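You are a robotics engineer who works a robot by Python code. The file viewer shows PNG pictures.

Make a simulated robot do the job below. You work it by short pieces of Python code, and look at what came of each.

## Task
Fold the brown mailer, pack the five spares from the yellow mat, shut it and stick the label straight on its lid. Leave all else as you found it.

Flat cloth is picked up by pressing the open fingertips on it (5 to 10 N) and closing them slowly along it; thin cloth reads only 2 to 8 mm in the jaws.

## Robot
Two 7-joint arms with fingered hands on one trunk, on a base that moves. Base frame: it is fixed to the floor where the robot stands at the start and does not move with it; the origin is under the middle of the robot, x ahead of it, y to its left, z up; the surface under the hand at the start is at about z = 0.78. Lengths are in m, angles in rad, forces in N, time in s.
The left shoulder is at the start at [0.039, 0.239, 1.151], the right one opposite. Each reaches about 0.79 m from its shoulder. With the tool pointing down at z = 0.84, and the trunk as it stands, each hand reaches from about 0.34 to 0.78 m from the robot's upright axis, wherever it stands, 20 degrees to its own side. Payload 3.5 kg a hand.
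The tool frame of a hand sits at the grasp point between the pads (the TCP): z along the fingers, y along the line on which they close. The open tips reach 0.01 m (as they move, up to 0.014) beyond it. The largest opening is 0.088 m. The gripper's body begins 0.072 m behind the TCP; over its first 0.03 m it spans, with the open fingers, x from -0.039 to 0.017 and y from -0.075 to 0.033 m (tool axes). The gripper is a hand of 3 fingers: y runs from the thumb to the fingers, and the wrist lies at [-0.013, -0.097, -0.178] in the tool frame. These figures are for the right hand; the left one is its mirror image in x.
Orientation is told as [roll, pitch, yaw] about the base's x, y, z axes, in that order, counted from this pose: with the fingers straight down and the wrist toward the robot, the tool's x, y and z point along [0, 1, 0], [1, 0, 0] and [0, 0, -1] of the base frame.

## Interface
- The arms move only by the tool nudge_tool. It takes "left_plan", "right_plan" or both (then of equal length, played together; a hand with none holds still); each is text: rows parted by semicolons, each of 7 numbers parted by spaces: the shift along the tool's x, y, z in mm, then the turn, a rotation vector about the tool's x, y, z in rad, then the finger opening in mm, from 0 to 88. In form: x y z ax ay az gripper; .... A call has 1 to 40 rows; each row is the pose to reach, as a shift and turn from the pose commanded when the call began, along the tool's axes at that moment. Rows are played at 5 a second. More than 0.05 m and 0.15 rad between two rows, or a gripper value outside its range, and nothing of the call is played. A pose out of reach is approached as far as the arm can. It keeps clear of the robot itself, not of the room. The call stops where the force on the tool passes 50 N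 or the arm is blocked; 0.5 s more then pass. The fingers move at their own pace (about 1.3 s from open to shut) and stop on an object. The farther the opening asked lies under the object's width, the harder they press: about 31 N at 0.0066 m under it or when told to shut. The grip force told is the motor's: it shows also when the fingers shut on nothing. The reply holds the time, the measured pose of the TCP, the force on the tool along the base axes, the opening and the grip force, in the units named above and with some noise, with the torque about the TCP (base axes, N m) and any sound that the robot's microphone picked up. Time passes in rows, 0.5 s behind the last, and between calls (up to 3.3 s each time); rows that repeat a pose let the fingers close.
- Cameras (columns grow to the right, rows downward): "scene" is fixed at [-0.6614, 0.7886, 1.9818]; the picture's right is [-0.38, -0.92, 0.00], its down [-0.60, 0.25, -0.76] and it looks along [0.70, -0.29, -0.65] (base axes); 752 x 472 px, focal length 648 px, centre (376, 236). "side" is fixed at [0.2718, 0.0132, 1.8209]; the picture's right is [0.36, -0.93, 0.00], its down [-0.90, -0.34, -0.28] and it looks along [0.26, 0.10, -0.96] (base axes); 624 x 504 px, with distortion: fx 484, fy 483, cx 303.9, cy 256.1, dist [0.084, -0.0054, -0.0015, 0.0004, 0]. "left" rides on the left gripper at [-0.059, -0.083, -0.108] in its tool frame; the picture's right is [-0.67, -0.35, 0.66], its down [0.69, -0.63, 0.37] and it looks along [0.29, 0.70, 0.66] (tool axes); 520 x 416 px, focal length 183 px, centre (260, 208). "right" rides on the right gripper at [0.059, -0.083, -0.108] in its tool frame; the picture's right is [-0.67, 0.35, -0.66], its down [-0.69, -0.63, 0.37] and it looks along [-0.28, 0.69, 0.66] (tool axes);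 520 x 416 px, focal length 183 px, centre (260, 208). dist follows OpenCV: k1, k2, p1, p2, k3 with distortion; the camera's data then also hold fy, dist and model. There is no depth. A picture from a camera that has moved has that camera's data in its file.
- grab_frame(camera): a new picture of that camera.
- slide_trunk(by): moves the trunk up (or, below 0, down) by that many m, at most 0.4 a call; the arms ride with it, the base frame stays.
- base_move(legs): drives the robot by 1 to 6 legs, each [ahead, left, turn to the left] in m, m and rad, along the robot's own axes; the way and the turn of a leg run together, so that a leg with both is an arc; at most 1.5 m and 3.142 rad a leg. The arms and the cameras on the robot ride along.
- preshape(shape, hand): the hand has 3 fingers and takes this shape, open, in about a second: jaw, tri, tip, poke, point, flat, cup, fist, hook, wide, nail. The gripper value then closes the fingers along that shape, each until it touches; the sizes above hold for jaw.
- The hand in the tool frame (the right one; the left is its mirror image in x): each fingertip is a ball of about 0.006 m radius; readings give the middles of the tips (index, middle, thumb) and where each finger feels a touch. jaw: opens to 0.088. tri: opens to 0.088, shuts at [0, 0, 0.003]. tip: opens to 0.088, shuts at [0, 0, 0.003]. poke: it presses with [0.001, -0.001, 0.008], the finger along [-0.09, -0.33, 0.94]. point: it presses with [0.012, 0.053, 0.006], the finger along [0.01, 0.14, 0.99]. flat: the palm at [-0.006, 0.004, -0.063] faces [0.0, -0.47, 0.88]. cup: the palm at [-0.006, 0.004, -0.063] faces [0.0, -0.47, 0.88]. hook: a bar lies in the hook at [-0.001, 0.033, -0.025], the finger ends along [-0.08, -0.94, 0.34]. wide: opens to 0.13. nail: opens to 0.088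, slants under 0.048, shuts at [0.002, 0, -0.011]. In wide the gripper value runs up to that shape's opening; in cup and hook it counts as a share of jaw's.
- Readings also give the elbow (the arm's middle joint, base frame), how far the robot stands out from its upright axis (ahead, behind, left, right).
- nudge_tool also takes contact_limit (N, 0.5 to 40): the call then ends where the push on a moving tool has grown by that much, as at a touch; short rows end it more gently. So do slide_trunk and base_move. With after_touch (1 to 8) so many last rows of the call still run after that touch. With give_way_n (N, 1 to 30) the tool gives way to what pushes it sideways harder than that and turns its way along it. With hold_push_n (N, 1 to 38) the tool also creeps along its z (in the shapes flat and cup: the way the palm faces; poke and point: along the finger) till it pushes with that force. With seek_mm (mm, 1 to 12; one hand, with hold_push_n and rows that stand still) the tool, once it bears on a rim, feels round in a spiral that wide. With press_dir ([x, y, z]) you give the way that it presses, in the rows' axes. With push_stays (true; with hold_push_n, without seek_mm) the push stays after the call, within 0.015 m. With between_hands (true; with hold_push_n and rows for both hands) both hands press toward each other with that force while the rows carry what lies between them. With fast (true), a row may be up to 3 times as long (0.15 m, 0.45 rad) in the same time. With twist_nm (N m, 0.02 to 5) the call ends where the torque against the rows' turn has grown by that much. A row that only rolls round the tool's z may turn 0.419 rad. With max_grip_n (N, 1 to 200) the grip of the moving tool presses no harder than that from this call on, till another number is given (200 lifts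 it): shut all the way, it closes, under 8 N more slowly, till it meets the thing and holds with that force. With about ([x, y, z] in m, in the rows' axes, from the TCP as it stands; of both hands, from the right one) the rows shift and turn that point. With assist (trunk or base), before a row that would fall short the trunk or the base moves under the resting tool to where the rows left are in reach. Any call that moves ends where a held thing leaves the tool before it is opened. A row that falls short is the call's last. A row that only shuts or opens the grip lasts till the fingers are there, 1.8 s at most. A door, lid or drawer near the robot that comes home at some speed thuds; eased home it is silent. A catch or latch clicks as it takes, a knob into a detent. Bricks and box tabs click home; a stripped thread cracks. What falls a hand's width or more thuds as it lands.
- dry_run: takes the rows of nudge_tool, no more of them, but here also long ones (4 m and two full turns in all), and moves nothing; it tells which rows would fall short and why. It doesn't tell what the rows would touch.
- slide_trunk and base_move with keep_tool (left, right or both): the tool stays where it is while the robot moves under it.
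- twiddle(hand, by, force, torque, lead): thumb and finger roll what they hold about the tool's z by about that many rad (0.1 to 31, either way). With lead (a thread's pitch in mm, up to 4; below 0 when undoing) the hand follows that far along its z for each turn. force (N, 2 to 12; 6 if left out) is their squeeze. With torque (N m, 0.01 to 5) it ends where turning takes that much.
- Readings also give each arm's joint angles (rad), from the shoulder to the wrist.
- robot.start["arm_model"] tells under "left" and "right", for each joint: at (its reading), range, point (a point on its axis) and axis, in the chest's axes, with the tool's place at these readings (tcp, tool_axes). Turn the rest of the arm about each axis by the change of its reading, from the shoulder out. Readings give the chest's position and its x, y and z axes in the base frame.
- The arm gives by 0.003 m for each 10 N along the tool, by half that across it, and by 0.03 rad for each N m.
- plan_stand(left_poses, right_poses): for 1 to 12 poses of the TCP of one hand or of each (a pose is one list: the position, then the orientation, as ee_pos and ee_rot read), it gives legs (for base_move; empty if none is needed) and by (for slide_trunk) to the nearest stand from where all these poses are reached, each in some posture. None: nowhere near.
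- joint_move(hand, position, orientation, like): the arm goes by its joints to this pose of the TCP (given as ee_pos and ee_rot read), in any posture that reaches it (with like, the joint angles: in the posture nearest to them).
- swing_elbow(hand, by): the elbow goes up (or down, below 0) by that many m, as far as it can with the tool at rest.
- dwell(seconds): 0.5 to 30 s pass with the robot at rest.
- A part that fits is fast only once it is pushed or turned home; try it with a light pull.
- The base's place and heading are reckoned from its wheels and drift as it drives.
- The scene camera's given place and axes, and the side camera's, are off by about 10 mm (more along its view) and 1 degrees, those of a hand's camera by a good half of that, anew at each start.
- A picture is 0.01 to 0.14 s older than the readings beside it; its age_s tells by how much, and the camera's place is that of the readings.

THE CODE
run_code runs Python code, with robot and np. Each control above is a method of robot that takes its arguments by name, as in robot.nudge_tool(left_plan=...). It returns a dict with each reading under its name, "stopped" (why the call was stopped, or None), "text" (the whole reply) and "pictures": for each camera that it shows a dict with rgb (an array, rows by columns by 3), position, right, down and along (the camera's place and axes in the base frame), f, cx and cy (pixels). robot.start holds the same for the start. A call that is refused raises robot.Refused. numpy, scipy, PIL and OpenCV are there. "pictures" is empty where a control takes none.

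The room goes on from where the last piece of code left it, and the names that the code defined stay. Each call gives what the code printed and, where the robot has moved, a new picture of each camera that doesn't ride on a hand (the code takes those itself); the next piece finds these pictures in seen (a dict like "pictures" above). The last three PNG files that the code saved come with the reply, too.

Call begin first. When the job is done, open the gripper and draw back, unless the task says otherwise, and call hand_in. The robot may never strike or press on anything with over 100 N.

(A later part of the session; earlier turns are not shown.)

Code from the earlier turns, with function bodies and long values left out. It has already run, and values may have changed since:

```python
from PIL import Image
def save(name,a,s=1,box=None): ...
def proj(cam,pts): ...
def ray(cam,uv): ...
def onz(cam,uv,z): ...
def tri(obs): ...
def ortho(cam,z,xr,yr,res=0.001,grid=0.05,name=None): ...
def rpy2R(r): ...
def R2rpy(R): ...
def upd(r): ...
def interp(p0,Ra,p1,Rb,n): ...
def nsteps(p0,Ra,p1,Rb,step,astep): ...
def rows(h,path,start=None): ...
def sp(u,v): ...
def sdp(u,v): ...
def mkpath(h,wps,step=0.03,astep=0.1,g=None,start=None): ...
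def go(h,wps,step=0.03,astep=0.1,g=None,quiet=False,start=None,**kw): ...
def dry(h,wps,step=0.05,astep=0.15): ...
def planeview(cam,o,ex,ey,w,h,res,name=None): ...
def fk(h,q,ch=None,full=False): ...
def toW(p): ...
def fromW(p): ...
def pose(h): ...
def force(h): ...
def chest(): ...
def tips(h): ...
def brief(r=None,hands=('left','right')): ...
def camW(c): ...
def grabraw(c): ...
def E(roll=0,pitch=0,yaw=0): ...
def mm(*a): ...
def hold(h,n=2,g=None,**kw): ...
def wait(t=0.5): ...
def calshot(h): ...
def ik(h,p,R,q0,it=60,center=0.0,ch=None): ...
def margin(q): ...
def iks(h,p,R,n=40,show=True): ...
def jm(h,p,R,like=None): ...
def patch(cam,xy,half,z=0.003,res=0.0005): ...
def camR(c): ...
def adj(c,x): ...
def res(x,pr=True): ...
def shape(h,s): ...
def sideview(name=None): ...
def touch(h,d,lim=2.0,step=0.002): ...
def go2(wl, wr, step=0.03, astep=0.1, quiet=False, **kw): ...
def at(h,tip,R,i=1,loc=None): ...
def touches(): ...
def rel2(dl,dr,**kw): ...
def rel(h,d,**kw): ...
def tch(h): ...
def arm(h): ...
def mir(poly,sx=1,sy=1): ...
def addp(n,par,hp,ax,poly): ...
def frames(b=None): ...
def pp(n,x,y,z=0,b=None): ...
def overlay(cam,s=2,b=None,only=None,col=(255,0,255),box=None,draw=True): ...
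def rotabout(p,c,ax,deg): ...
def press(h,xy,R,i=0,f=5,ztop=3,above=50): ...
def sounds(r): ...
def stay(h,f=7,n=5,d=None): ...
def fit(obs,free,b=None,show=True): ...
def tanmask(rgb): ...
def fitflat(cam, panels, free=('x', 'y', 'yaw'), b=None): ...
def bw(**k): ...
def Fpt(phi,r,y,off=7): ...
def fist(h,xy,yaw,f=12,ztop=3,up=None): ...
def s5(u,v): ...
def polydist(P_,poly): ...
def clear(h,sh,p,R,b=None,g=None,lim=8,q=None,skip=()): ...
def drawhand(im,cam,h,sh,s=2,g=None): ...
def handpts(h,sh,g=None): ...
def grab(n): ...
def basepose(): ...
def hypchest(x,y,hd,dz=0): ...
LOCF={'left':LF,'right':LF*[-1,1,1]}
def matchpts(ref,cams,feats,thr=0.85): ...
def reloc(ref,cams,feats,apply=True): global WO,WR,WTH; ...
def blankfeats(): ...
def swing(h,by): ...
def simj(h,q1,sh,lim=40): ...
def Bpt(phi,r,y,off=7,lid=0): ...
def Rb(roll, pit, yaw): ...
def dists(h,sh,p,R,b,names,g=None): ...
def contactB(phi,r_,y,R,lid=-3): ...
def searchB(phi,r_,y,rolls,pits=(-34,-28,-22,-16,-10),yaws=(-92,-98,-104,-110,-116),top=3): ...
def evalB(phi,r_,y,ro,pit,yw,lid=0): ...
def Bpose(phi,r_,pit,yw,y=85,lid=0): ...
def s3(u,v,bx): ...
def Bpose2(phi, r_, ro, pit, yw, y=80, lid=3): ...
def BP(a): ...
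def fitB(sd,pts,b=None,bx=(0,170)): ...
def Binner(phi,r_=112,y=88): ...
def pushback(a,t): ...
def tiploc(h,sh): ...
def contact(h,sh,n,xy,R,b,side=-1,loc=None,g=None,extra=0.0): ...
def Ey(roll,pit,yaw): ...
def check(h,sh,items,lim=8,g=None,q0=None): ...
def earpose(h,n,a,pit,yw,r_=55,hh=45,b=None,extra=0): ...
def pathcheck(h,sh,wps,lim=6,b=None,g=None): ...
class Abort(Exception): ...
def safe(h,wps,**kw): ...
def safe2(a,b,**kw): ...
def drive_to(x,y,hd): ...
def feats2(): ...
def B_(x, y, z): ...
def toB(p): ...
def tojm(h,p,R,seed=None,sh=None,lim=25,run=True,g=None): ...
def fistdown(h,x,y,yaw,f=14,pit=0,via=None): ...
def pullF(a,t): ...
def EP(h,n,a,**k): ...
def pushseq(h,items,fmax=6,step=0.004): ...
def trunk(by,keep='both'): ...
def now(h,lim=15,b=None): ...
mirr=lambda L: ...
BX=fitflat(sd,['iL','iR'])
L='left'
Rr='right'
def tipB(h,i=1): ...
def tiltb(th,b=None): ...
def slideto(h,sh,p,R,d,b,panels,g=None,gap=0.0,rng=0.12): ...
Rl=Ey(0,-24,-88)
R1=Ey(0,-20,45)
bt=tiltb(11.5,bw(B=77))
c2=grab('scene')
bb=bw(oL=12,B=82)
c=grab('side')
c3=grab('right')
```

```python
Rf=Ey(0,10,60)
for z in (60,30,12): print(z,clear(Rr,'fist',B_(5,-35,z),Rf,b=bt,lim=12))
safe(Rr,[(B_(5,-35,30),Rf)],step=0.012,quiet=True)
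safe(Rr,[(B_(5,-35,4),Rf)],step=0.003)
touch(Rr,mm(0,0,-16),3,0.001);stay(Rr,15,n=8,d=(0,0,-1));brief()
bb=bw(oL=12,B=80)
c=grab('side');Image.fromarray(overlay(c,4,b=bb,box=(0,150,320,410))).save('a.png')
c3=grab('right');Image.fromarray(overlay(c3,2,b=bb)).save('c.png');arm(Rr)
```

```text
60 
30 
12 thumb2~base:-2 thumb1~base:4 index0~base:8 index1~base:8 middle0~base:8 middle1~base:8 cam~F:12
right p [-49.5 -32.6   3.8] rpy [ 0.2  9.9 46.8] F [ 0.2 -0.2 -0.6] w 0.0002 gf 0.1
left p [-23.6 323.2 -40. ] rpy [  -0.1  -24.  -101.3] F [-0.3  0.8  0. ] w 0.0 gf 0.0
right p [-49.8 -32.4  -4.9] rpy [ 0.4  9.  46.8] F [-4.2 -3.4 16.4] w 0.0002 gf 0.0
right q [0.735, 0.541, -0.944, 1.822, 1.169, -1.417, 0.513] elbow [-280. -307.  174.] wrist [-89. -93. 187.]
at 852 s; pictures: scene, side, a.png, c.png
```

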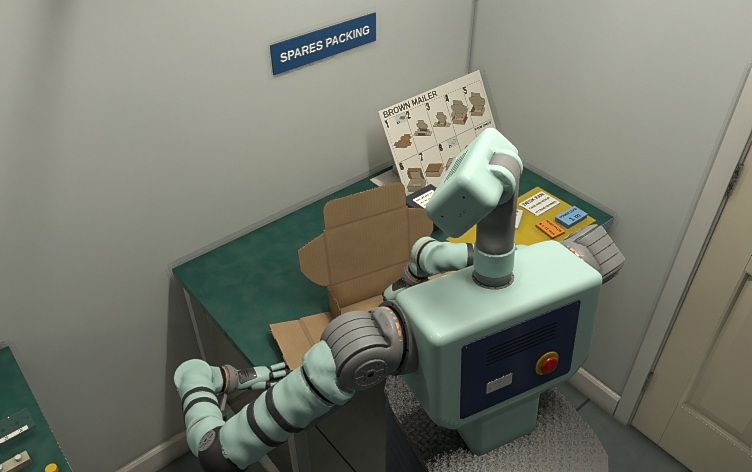

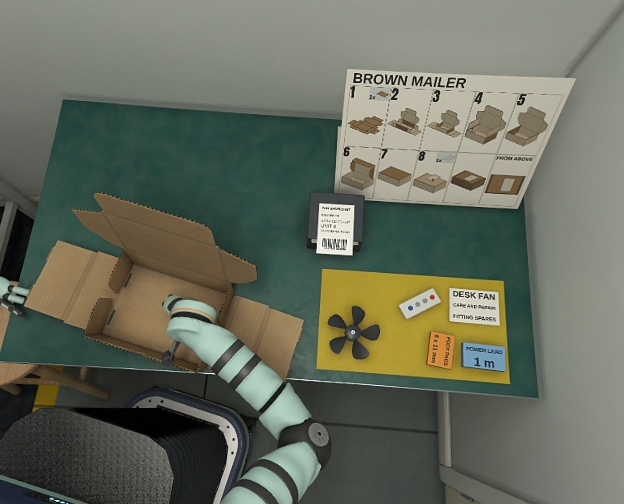

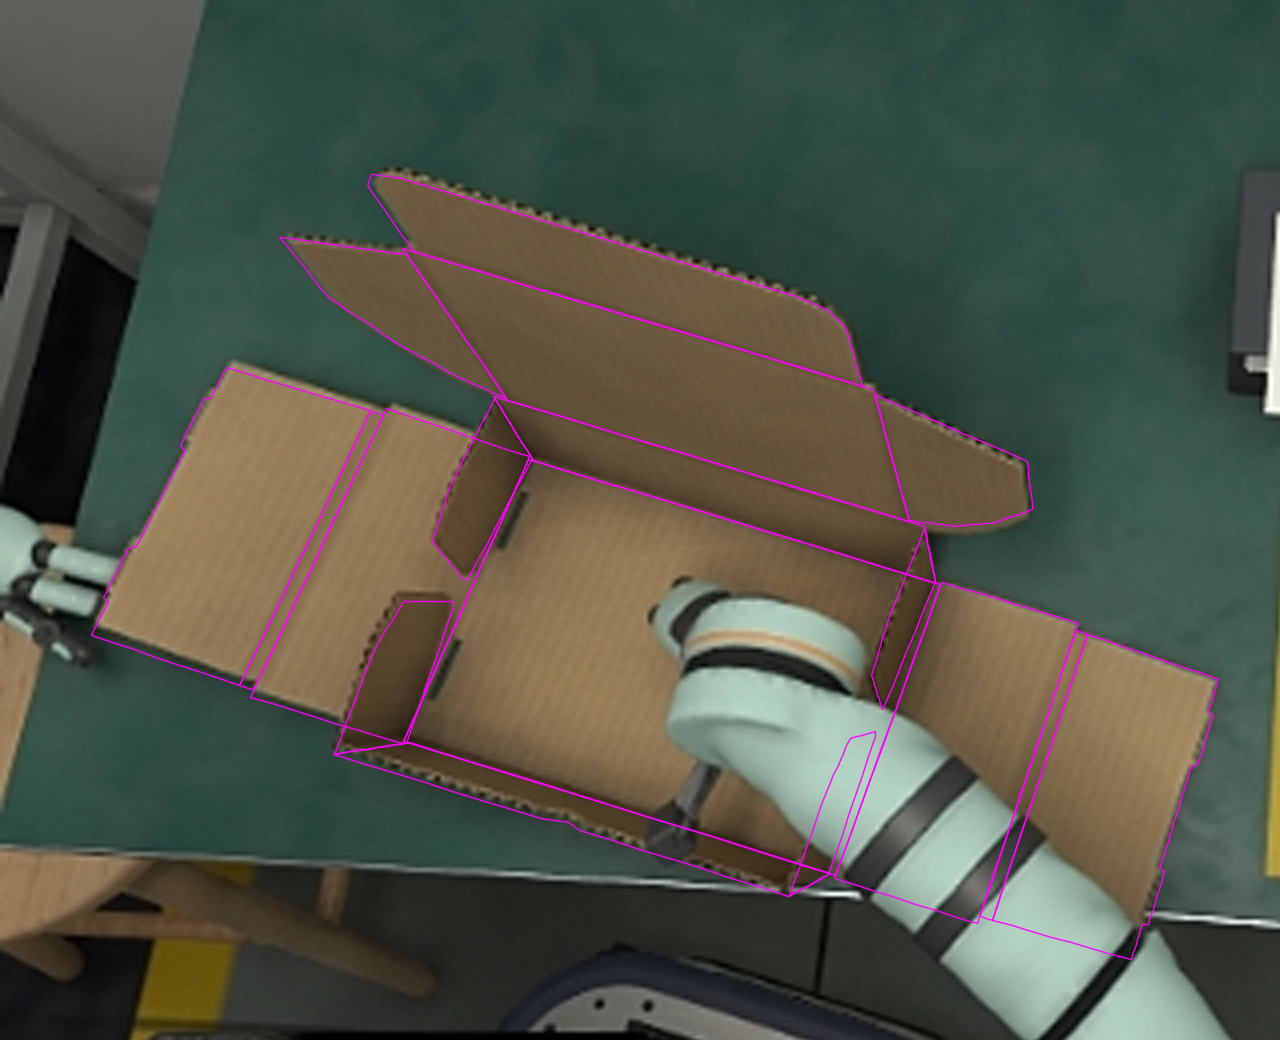

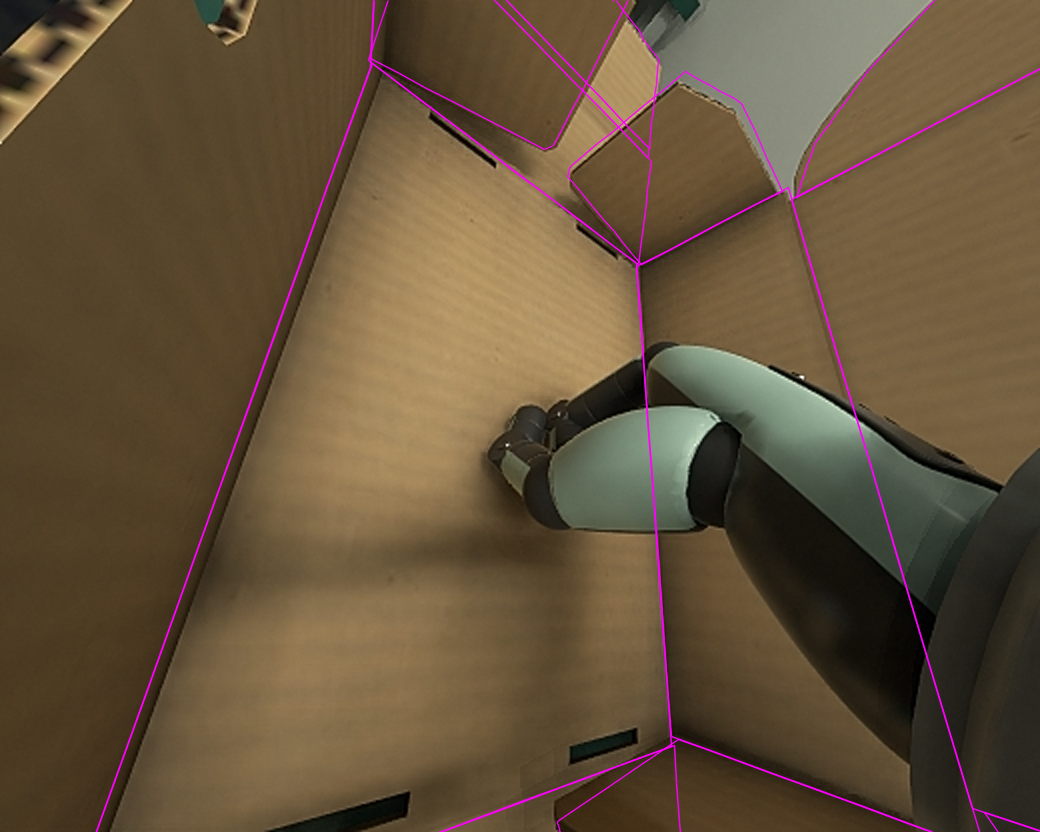

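```python
def s4(u,v,bx,s=4): return (bx[0]+(u+0.5)/s-0.5,bx[1]+(v+0.5)/s-0.5)
bx=(0,150)
ob=[(c,'iL',(-76.5,282.5,1.5),s4(100,624,bx)),(c,'iL',(76.5,282.5,1.5),s4(235,362,bx)),(c,'iR',(76.5,-282.5,1.5),s4(1215,682,bx)),(c,'oR',(83,-200,1.5),s4(1077,624,bx)),(c,'oL',(-83,200,1.5),s4(257,690,bx)),(c,'oL',(83,200,1.5),s4(392,405,bx))]
b=fit(ob,['x','y','yaw','oL'],bb)
BX.update(x=b['x'],y=b['y'],yaw=b['yaw'],oL=b['oL'],B=80)
def WP(h,o,s,i,pit,yaw=88,x=5,y=251,**k):
    sd='L' if h=='left' else 'R';sg=1 if h=='left' else -1
    b=bw(**{'o'+sd:o,'s'+sd:s,'i'+sd:i},**k)
    return contact(h,'flat','i'+sd,(x,sg*y),Ey(0,pit,-sg*yaw),b),b
SEQ=[(14,2,2,-24,88,-20),(25,6,6,-24,88,0),(40,8,8,-24,88,5),(55,8,8,-22,88,5),(70,8,8,-20,88,5),(88,8,8,-18,88,5),(90,25,15,-14,88,5),(90,40,25,-8,88,5),(90,55,35,0,88,5),(90,68,42,10,88,5),(90,80,50,22,88,5)]
its=[(a[:3],)+WP(L,*a) for a in SEQ]
check(L,'flat',its,lim=8)
for t,w,b in its: print(t,toB(w[0]+w[1]@LOCF[L]))
```

```text
{'x': -44.0, 'y': 2.8, 'yaw': -14.2, 'oL': 8.1} res [ 0.1  0.6  0.3  0.2  0.6 -0.   0.2  0.1 -1.1 -0.4 -0.1 -0.6]
(14, 2, 2) [ 0.22  0.7   0.03  1.25  2.41 -1.99 -1.1 ] 0.0 middle1~iL:0 middle0~iL:2 middle2~iL:3 index1~iL:6 index0~iL:7 index2~iL:7
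(25, 6, 6) [ 0.26  0.74  0.01  1.34  2.44 -1.97 -0.99] 0.0 middle2~iL:0 middle1~iL:1 index1~iL:6 index2~iL:6 middle0~iL:6
(40, 8, 8) [ 0.26  0.77 -0.01  1.47  2.44 -1.9  -0.9 ] 0.0 middle2~iL:0 middle1~iL:6 index2~iL:8
(55, 8, 8) [ 0.26  0.8  -0.05  1.61  2.39 -1.81 -0.82] 0.0 middle2~iL:0
(70, 8, 8) [ 0.28  0.83 -0.11  1.73  2.32 -1.71 -0.74] 0.0 middle2~iL:0
(88, 8, 8) [ 0.33  0.83 -0.2   1.83  2.21 -1.6  -0.65] 0.0 middle2~iL:0
(90, 25, 15) [ 0.39  0.86 -0.3   1.88  2.11 -1.52 -0.58] 0.0 middle2~iL:0
(90, 40, 25) [ 0.48  0.92 -0.44  1.92  2.01 -1.45 -0.49] 0.0 middle2~iL:0 index2~iL:6
(90, 55, 35) [ 0.61  0.98 -0.62  1.96  1.91 -1.4  -0.37] 0.0 middle2~iL:0 index2~iL:4
(90, 68, 42) [ 0.8   1.03 -0.85  1.99  1.83 -1.4  -0.2 ] 0.0 middle2~iL:0 index2~iL:3
(90, 80, 50) [ 1.04  1.04 -1.11  2.    1.8  -1.47  0.01] 0.0 middle2~iL:0 index2~iL:1
(14, 2, 2) [-20.  250.7  22.4]
(25, 6, 6) [  0.  237.9  59.5]
(40, 8, 8) [  5.  216.4  90.2]
(55, 8, 8) [  5.  190.1 111.9]
(70, 8, 8) [  5.  159.2 126. ]
(88, 8, 8) [  5.  118.8 131.7]
(90, 25, 15) [  5.   94.9 124.8]
(90, 40, 25) [  5.   79.5 110.5]
(90, 55, 35) [ 5.  71.3 91.3]
(90, 68, 42) [ 5.  70.8 74.5]
(90, 80, 50) [ 5.  76.  58.7]
at 852 s; pictures: none, as the robot has not moved
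```

```python
its[0]=((14,2,2),)+WP(L,14,2,2,-24,88,-20,y=246)
pushseq(L,[(t,w) for t,w,b in its[:6]],fmax=6,step=0.006)
bb=its[5][2]
c=grab('side');Image.fromarray(overlay(c,4,b=bb,box=(0,150,320,410))).save('a.png')
c2=grab('scene');Image.fromarray(overlay(c2,4,b=bb,box=(200,160,460,420))).save('b.png')
c3=grab('right');Image.fromarray(overlay(c3,2,b=bb)).save('c.png')
```

```text
(14, 2, 2) [ 0.8  0.1 -0.4] [-2.6 -2.4 15.9] [[-0.0098, 0.0692, -0.0389], None, None]
(25, 6, 6) [-0.9  0.1 -1.6] [-3.2 -1.  15.2] [None, [0.0056, 0.0955, -0.0159], None]
(40, 8, 8) [ 1.9  0.  -1.2] [-3.2 -2.2 15.6] [None, [0.0058, 0.0979, -0.0212], None]
(55, 8, 8) [-0.1  0.1 -0.6] [-2.4 -1.3 14.2] [None, [0.0053, 0.0953, -0.0151], None]
(70, 8, 8) [-0.2  0.3  0. ] [-2.4 -1.5 14.6] [None, [0.0054, 0.095, -0.0147], None]
(88, 8, 8) [ 0.1  0.5 -0.3] [-2.5 -2.2 13.9] [None, [0.0047, 0.0986, -0.0181], None]
at 863 s; pictures: scene, side, a.png, b.png, c.png
```

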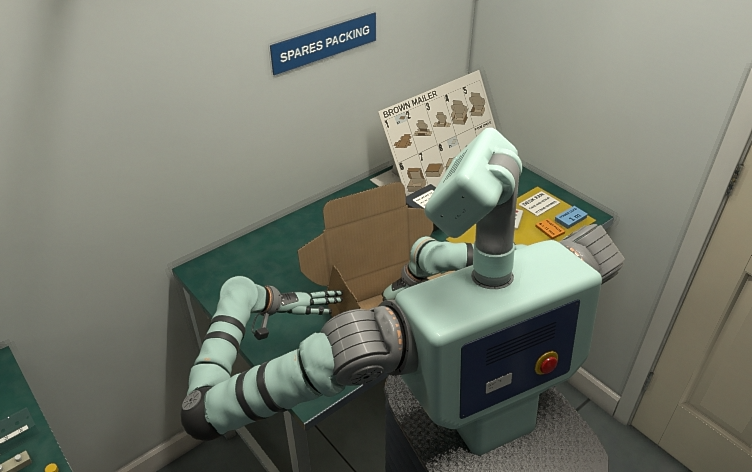

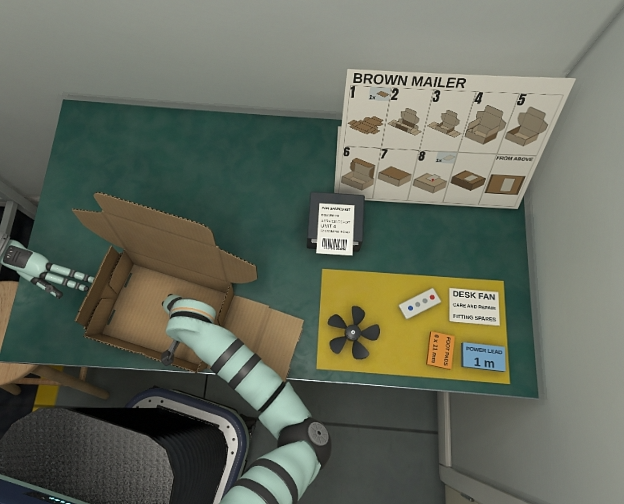

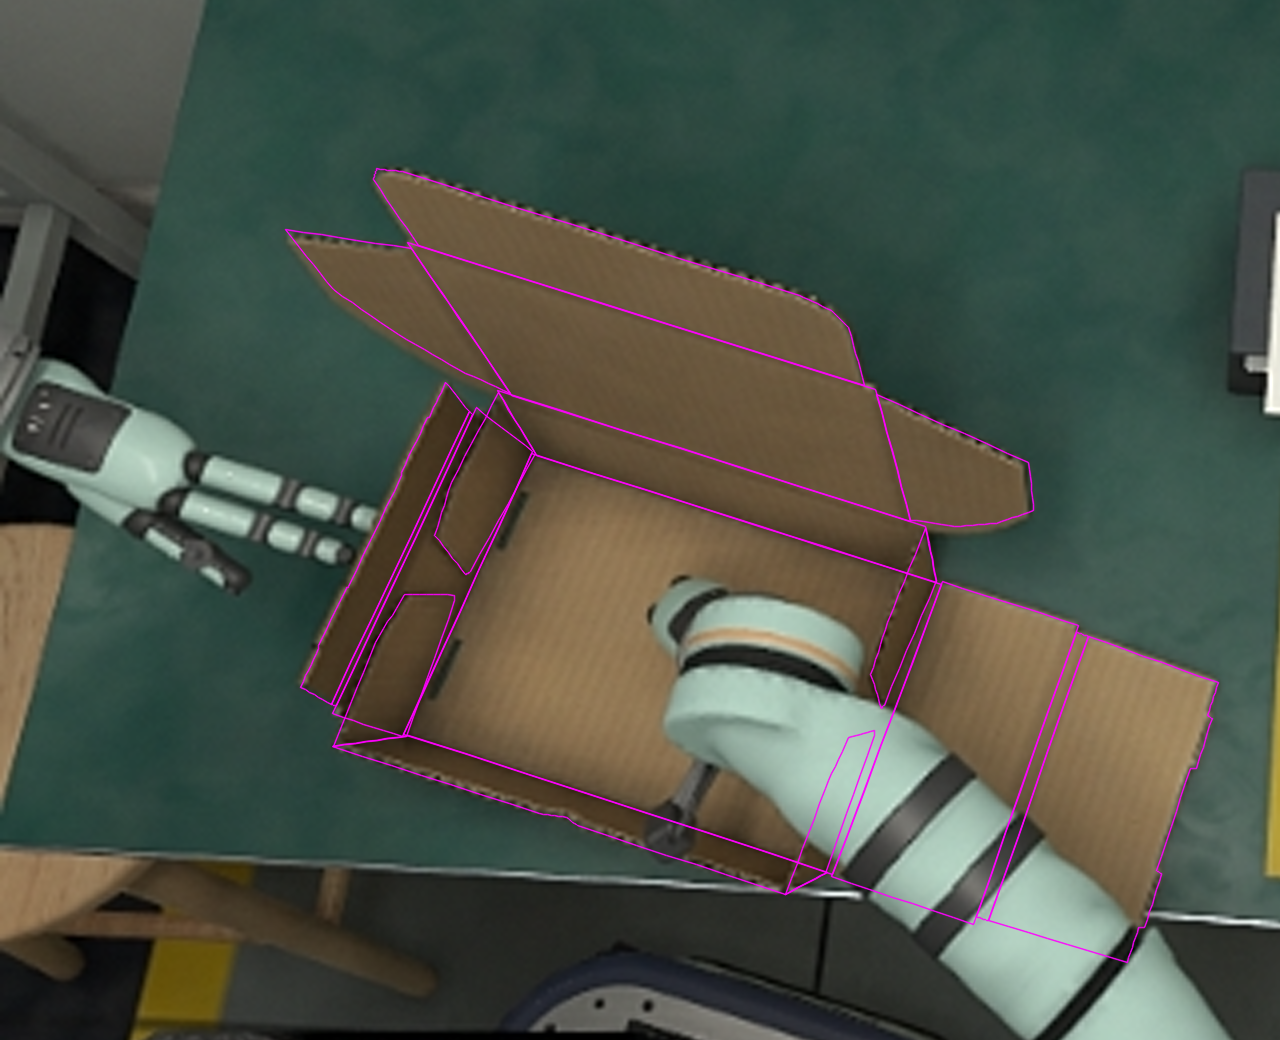

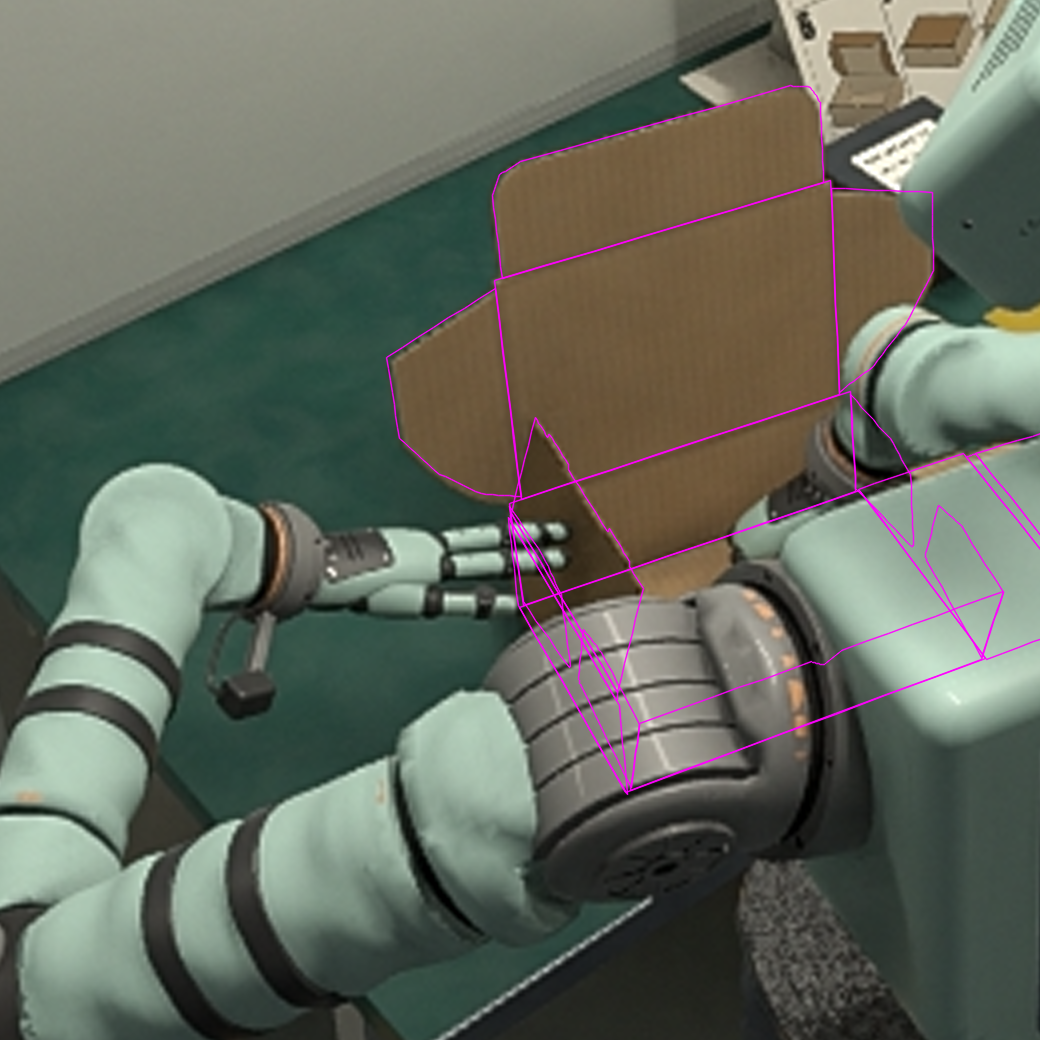

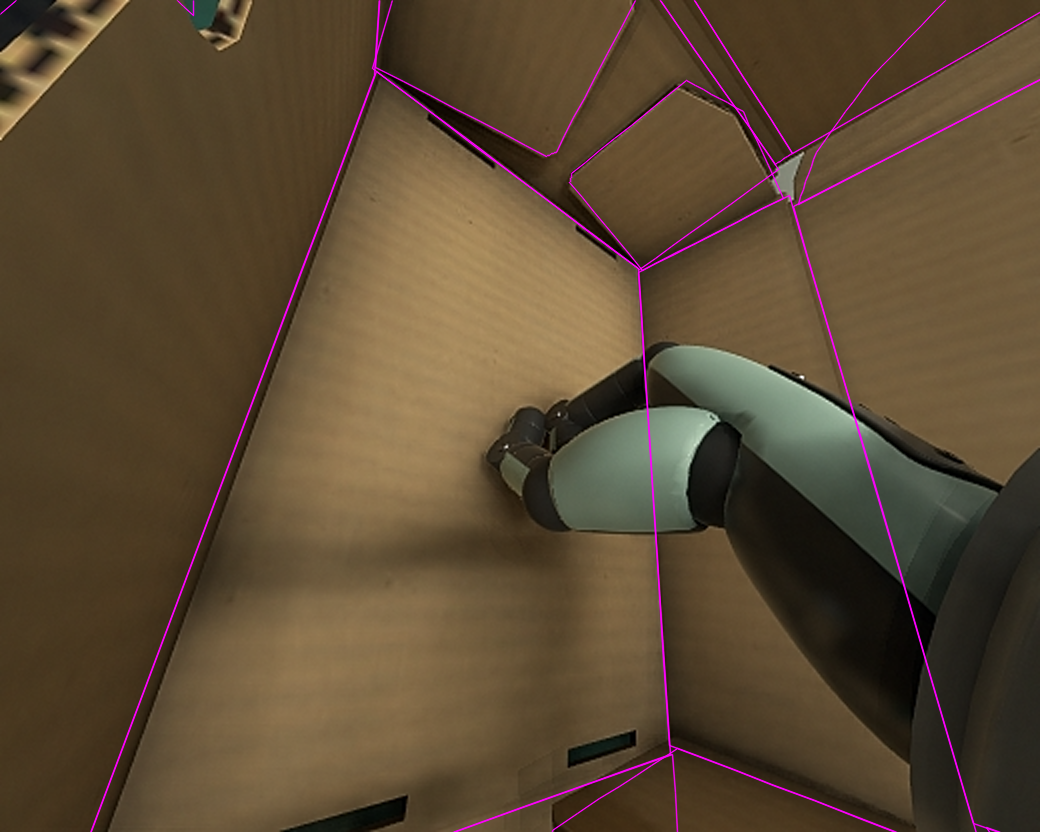

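```python
pushseq(L,[(t,w) for t,w,b in its[6:9]],fmax=7,step=0.004)
bb=its[8][2]
def look3(bb,hand='right',box=(0,190,280,410),sbox=(220,180,440,380)):
    global c,c2,c3
    c=grab('side');Image.fromarray(overlay(c,4,b=bb,box=box)).save('a.png')
    c2=grab('scene');Image.fromarray(overlay(c2,4,b=bb,box=sbox)).save('b.png')
    c3=grab(hand);Image.fromarray(overlay(c3,2,b=bb)).save('c.png')
look3(bb)
```

```text
(90, 25, 15) [0.8 3.  0.4] [-1.7 -2.5 13.7] [None, [0.0053, 0.0935, -0.0152], None]
(90, 40, 25) [0.6 1.8 1.8] [-1.1 -1.9 15.2] [None, [0.0103, 0.0918, -0.0142], None]
(90, 55, 35) [1.1 0.3 3.6] [-0.7 -1.2 13.5] [None, [0.0083, 0.0898, -0.013], None]
at 868 s; pictures: scene, side, a.png, b.png, c.png
```

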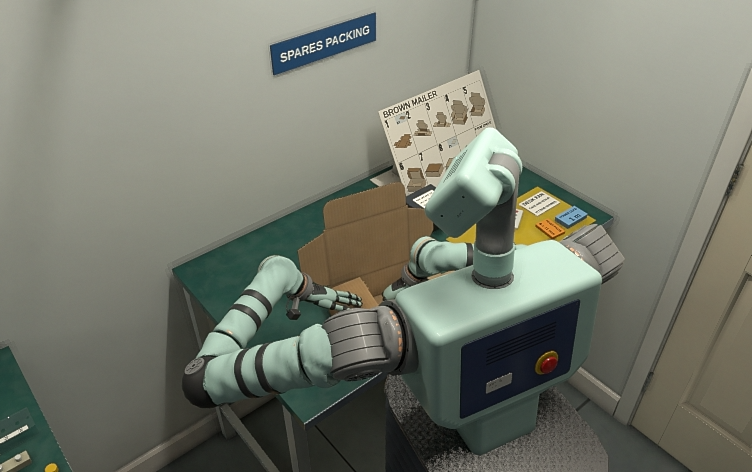

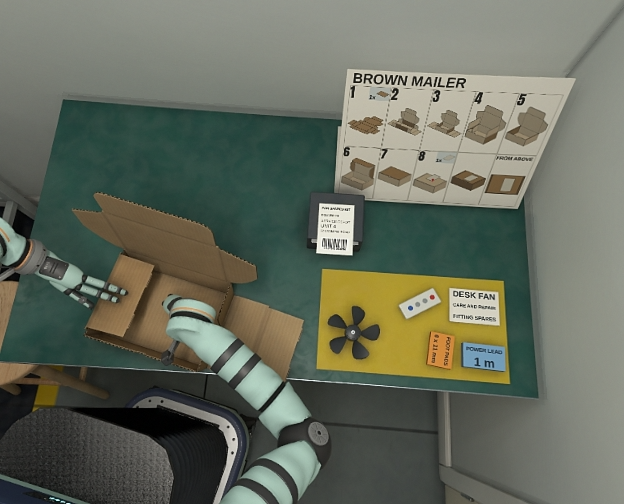

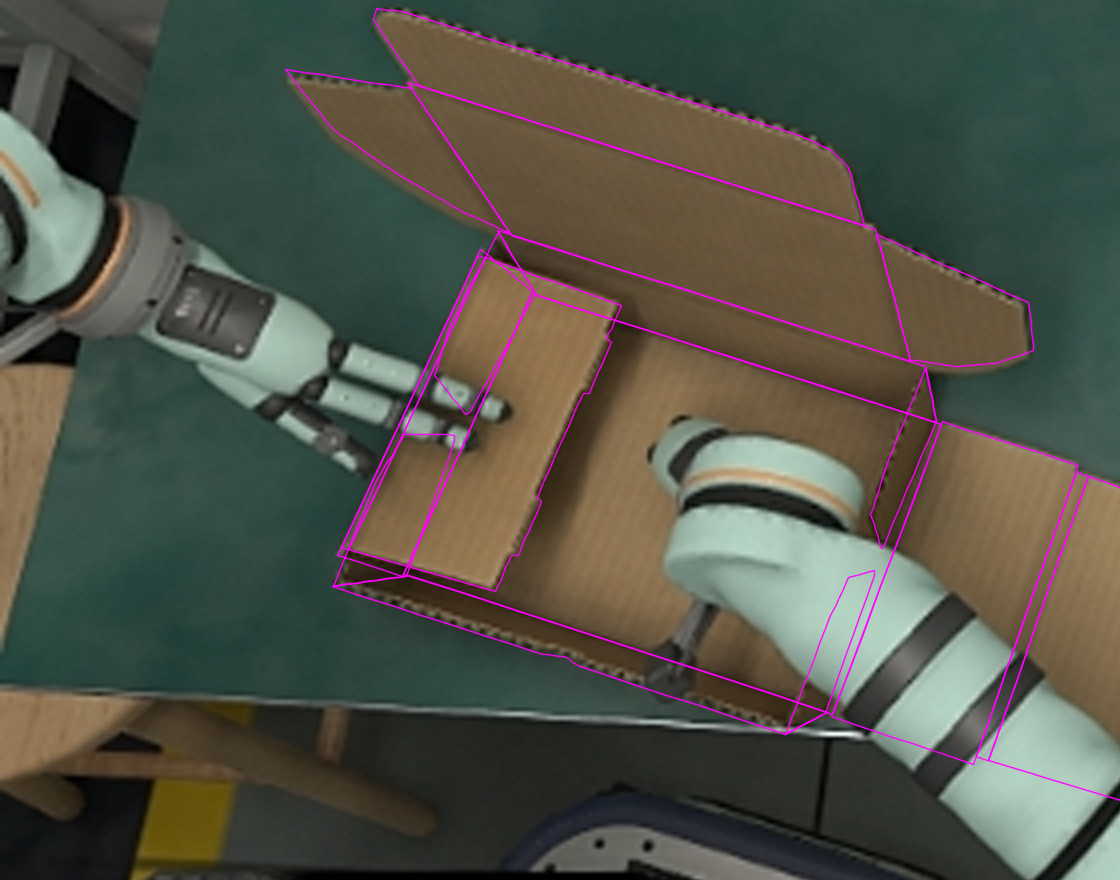

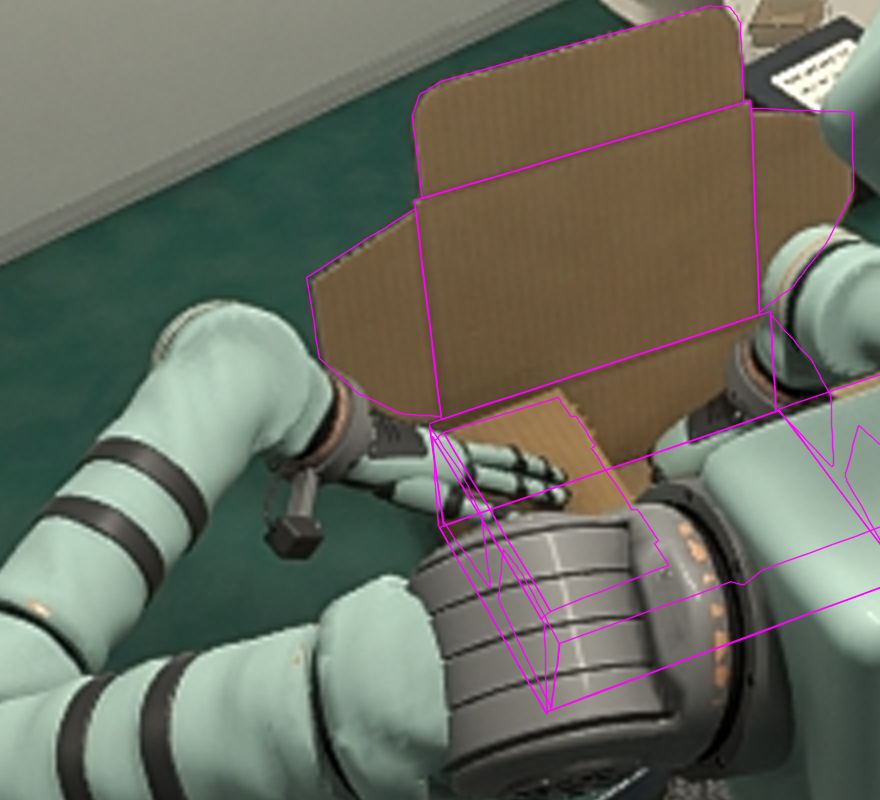

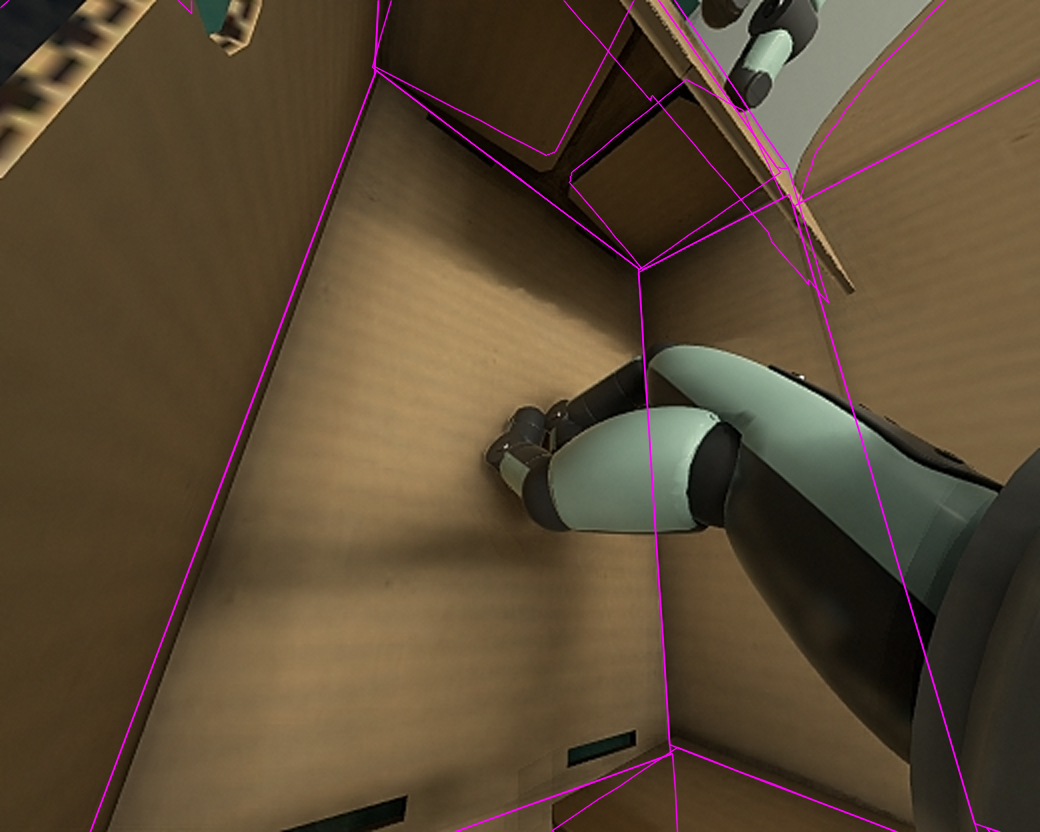

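```python
pushseq(L,[(t,w) for t,w,b in its[9:11]],fmax=8,step=0.003)
wait(2);brief();print(toB(tips(L)))
bb=its[10][2]
look3(bb)
```

```text
(90, 68, 42) [-0.4  0.7  3.7] [-1.   0.  15.2] [None, [0.0087, 0.088, -0.0106], None]
(90, 80, 50) [-0.1 -0.7  4.1] [-0.3 -0.6 16.4] [None, [0.0091, 0.0893, -0.0124], None]
left p [-10.8 162.6  76.8] rpy [   0.2   21.8 -102.4] F [-1.  -1.5  3.4] w 0.0 gf 0.1
right p [-48.6 -31.5  -5.4] rpy [ 0.3  9.  46.8] F [-0.3  0.7 16.1] w 0.0002 gf 0.0
[[-14.   78.1  66.2]
 [  4.5  74.2  58.9]
 [-39.3 103.5  95.9]]
at 875 s; pictures: scene, side, a.png, b.png, c.png
```

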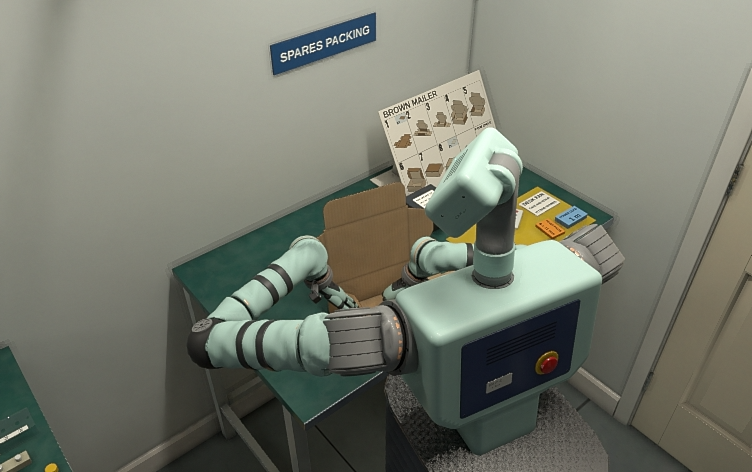

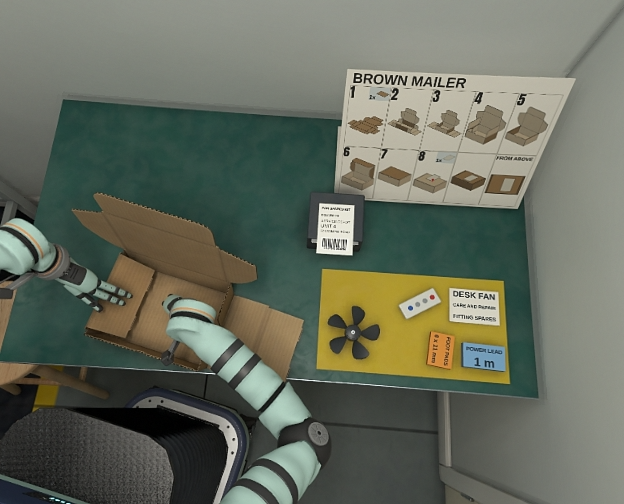

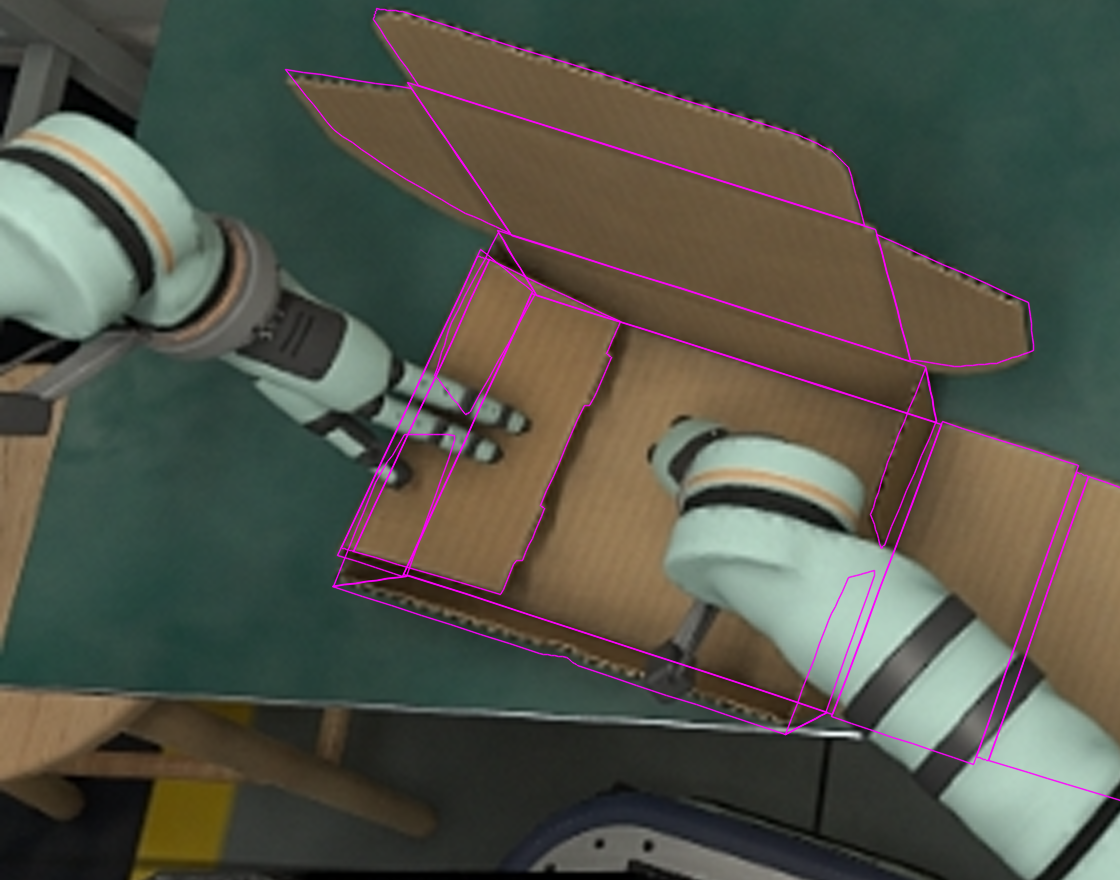

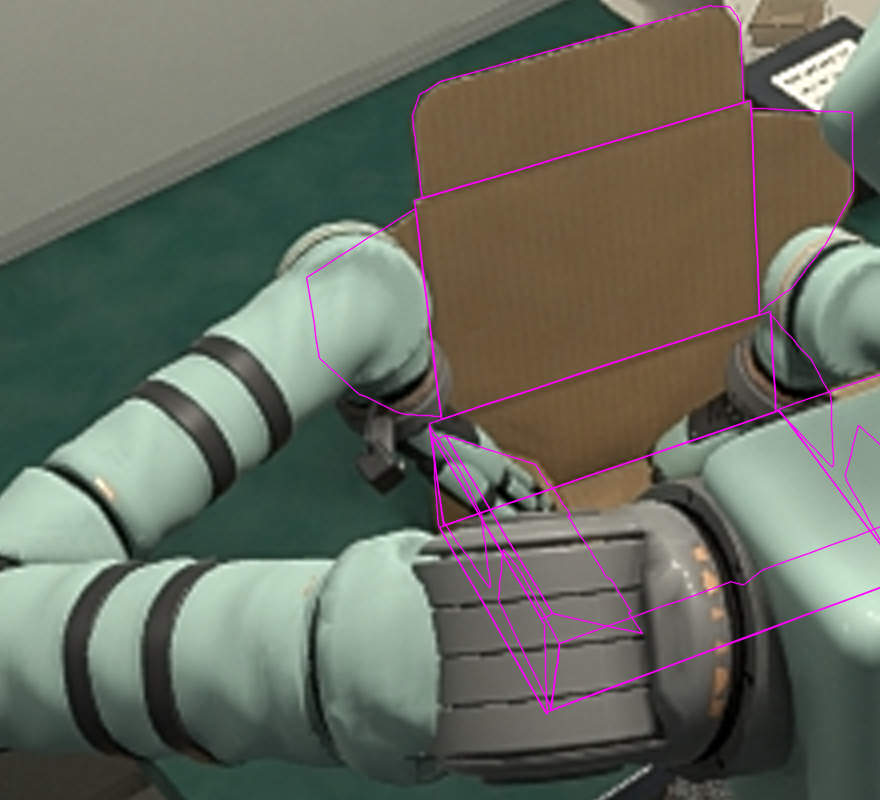

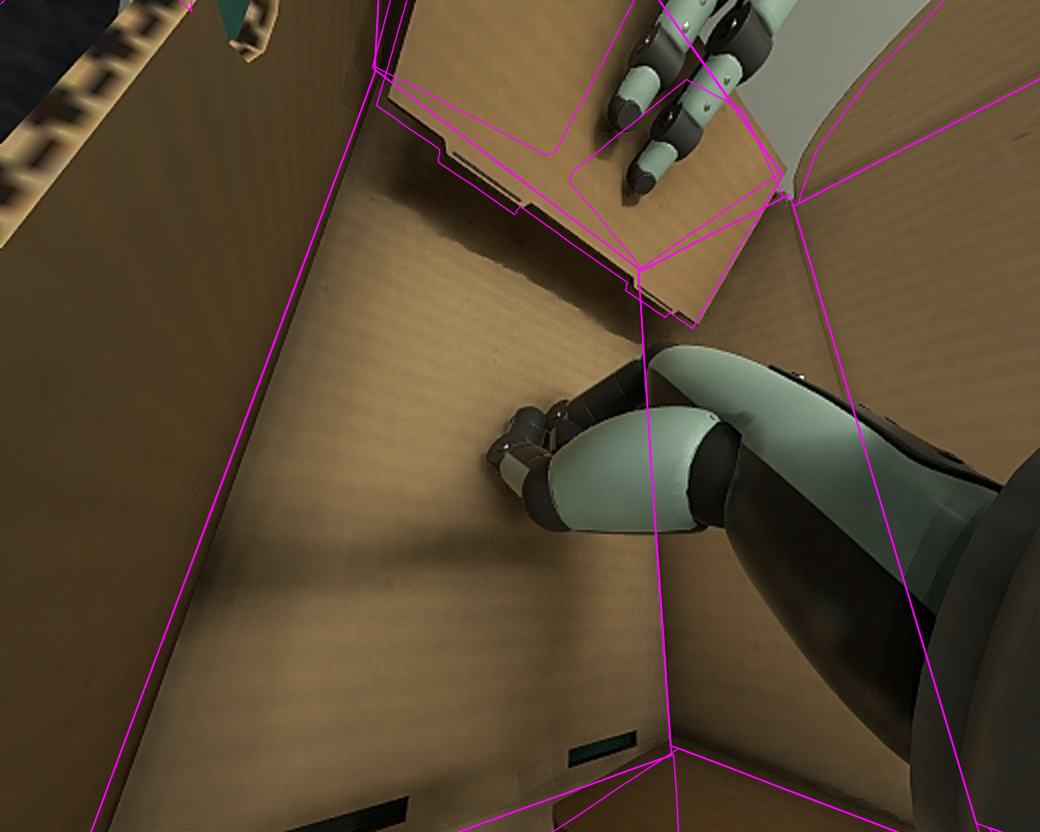

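```python
back=[its[9][1],its[8][1],its[7][1],at(L,B_(5,100,140),Ey(0,-12,-88),loc=LOCF[L]),at(L,B_(5,150,165),Ey(0,-12,-88),loc=LOCF[L])]
safe(L,back,step=0.008,astep=0.05);wait(0.5);arm(L)
bb=bw(oL=72,sL=48,iL=25,F=79)
look3(bb)
```

```text
left p [  5.6 233.3 130.1] rpy [  -0.3  -11.3 -101.7] F [-0.9 -0.1 -0.9] w 0.0 gf 0.0
left q [0.461, 1.218, -0.407, 1.911, 2.356, -1.363, -0.703] elbow [-169.  547.  286.] wrist [ 44. 354. 289.]
at 881 s; pictures: scene, side, a.png, b.png, c.png
```

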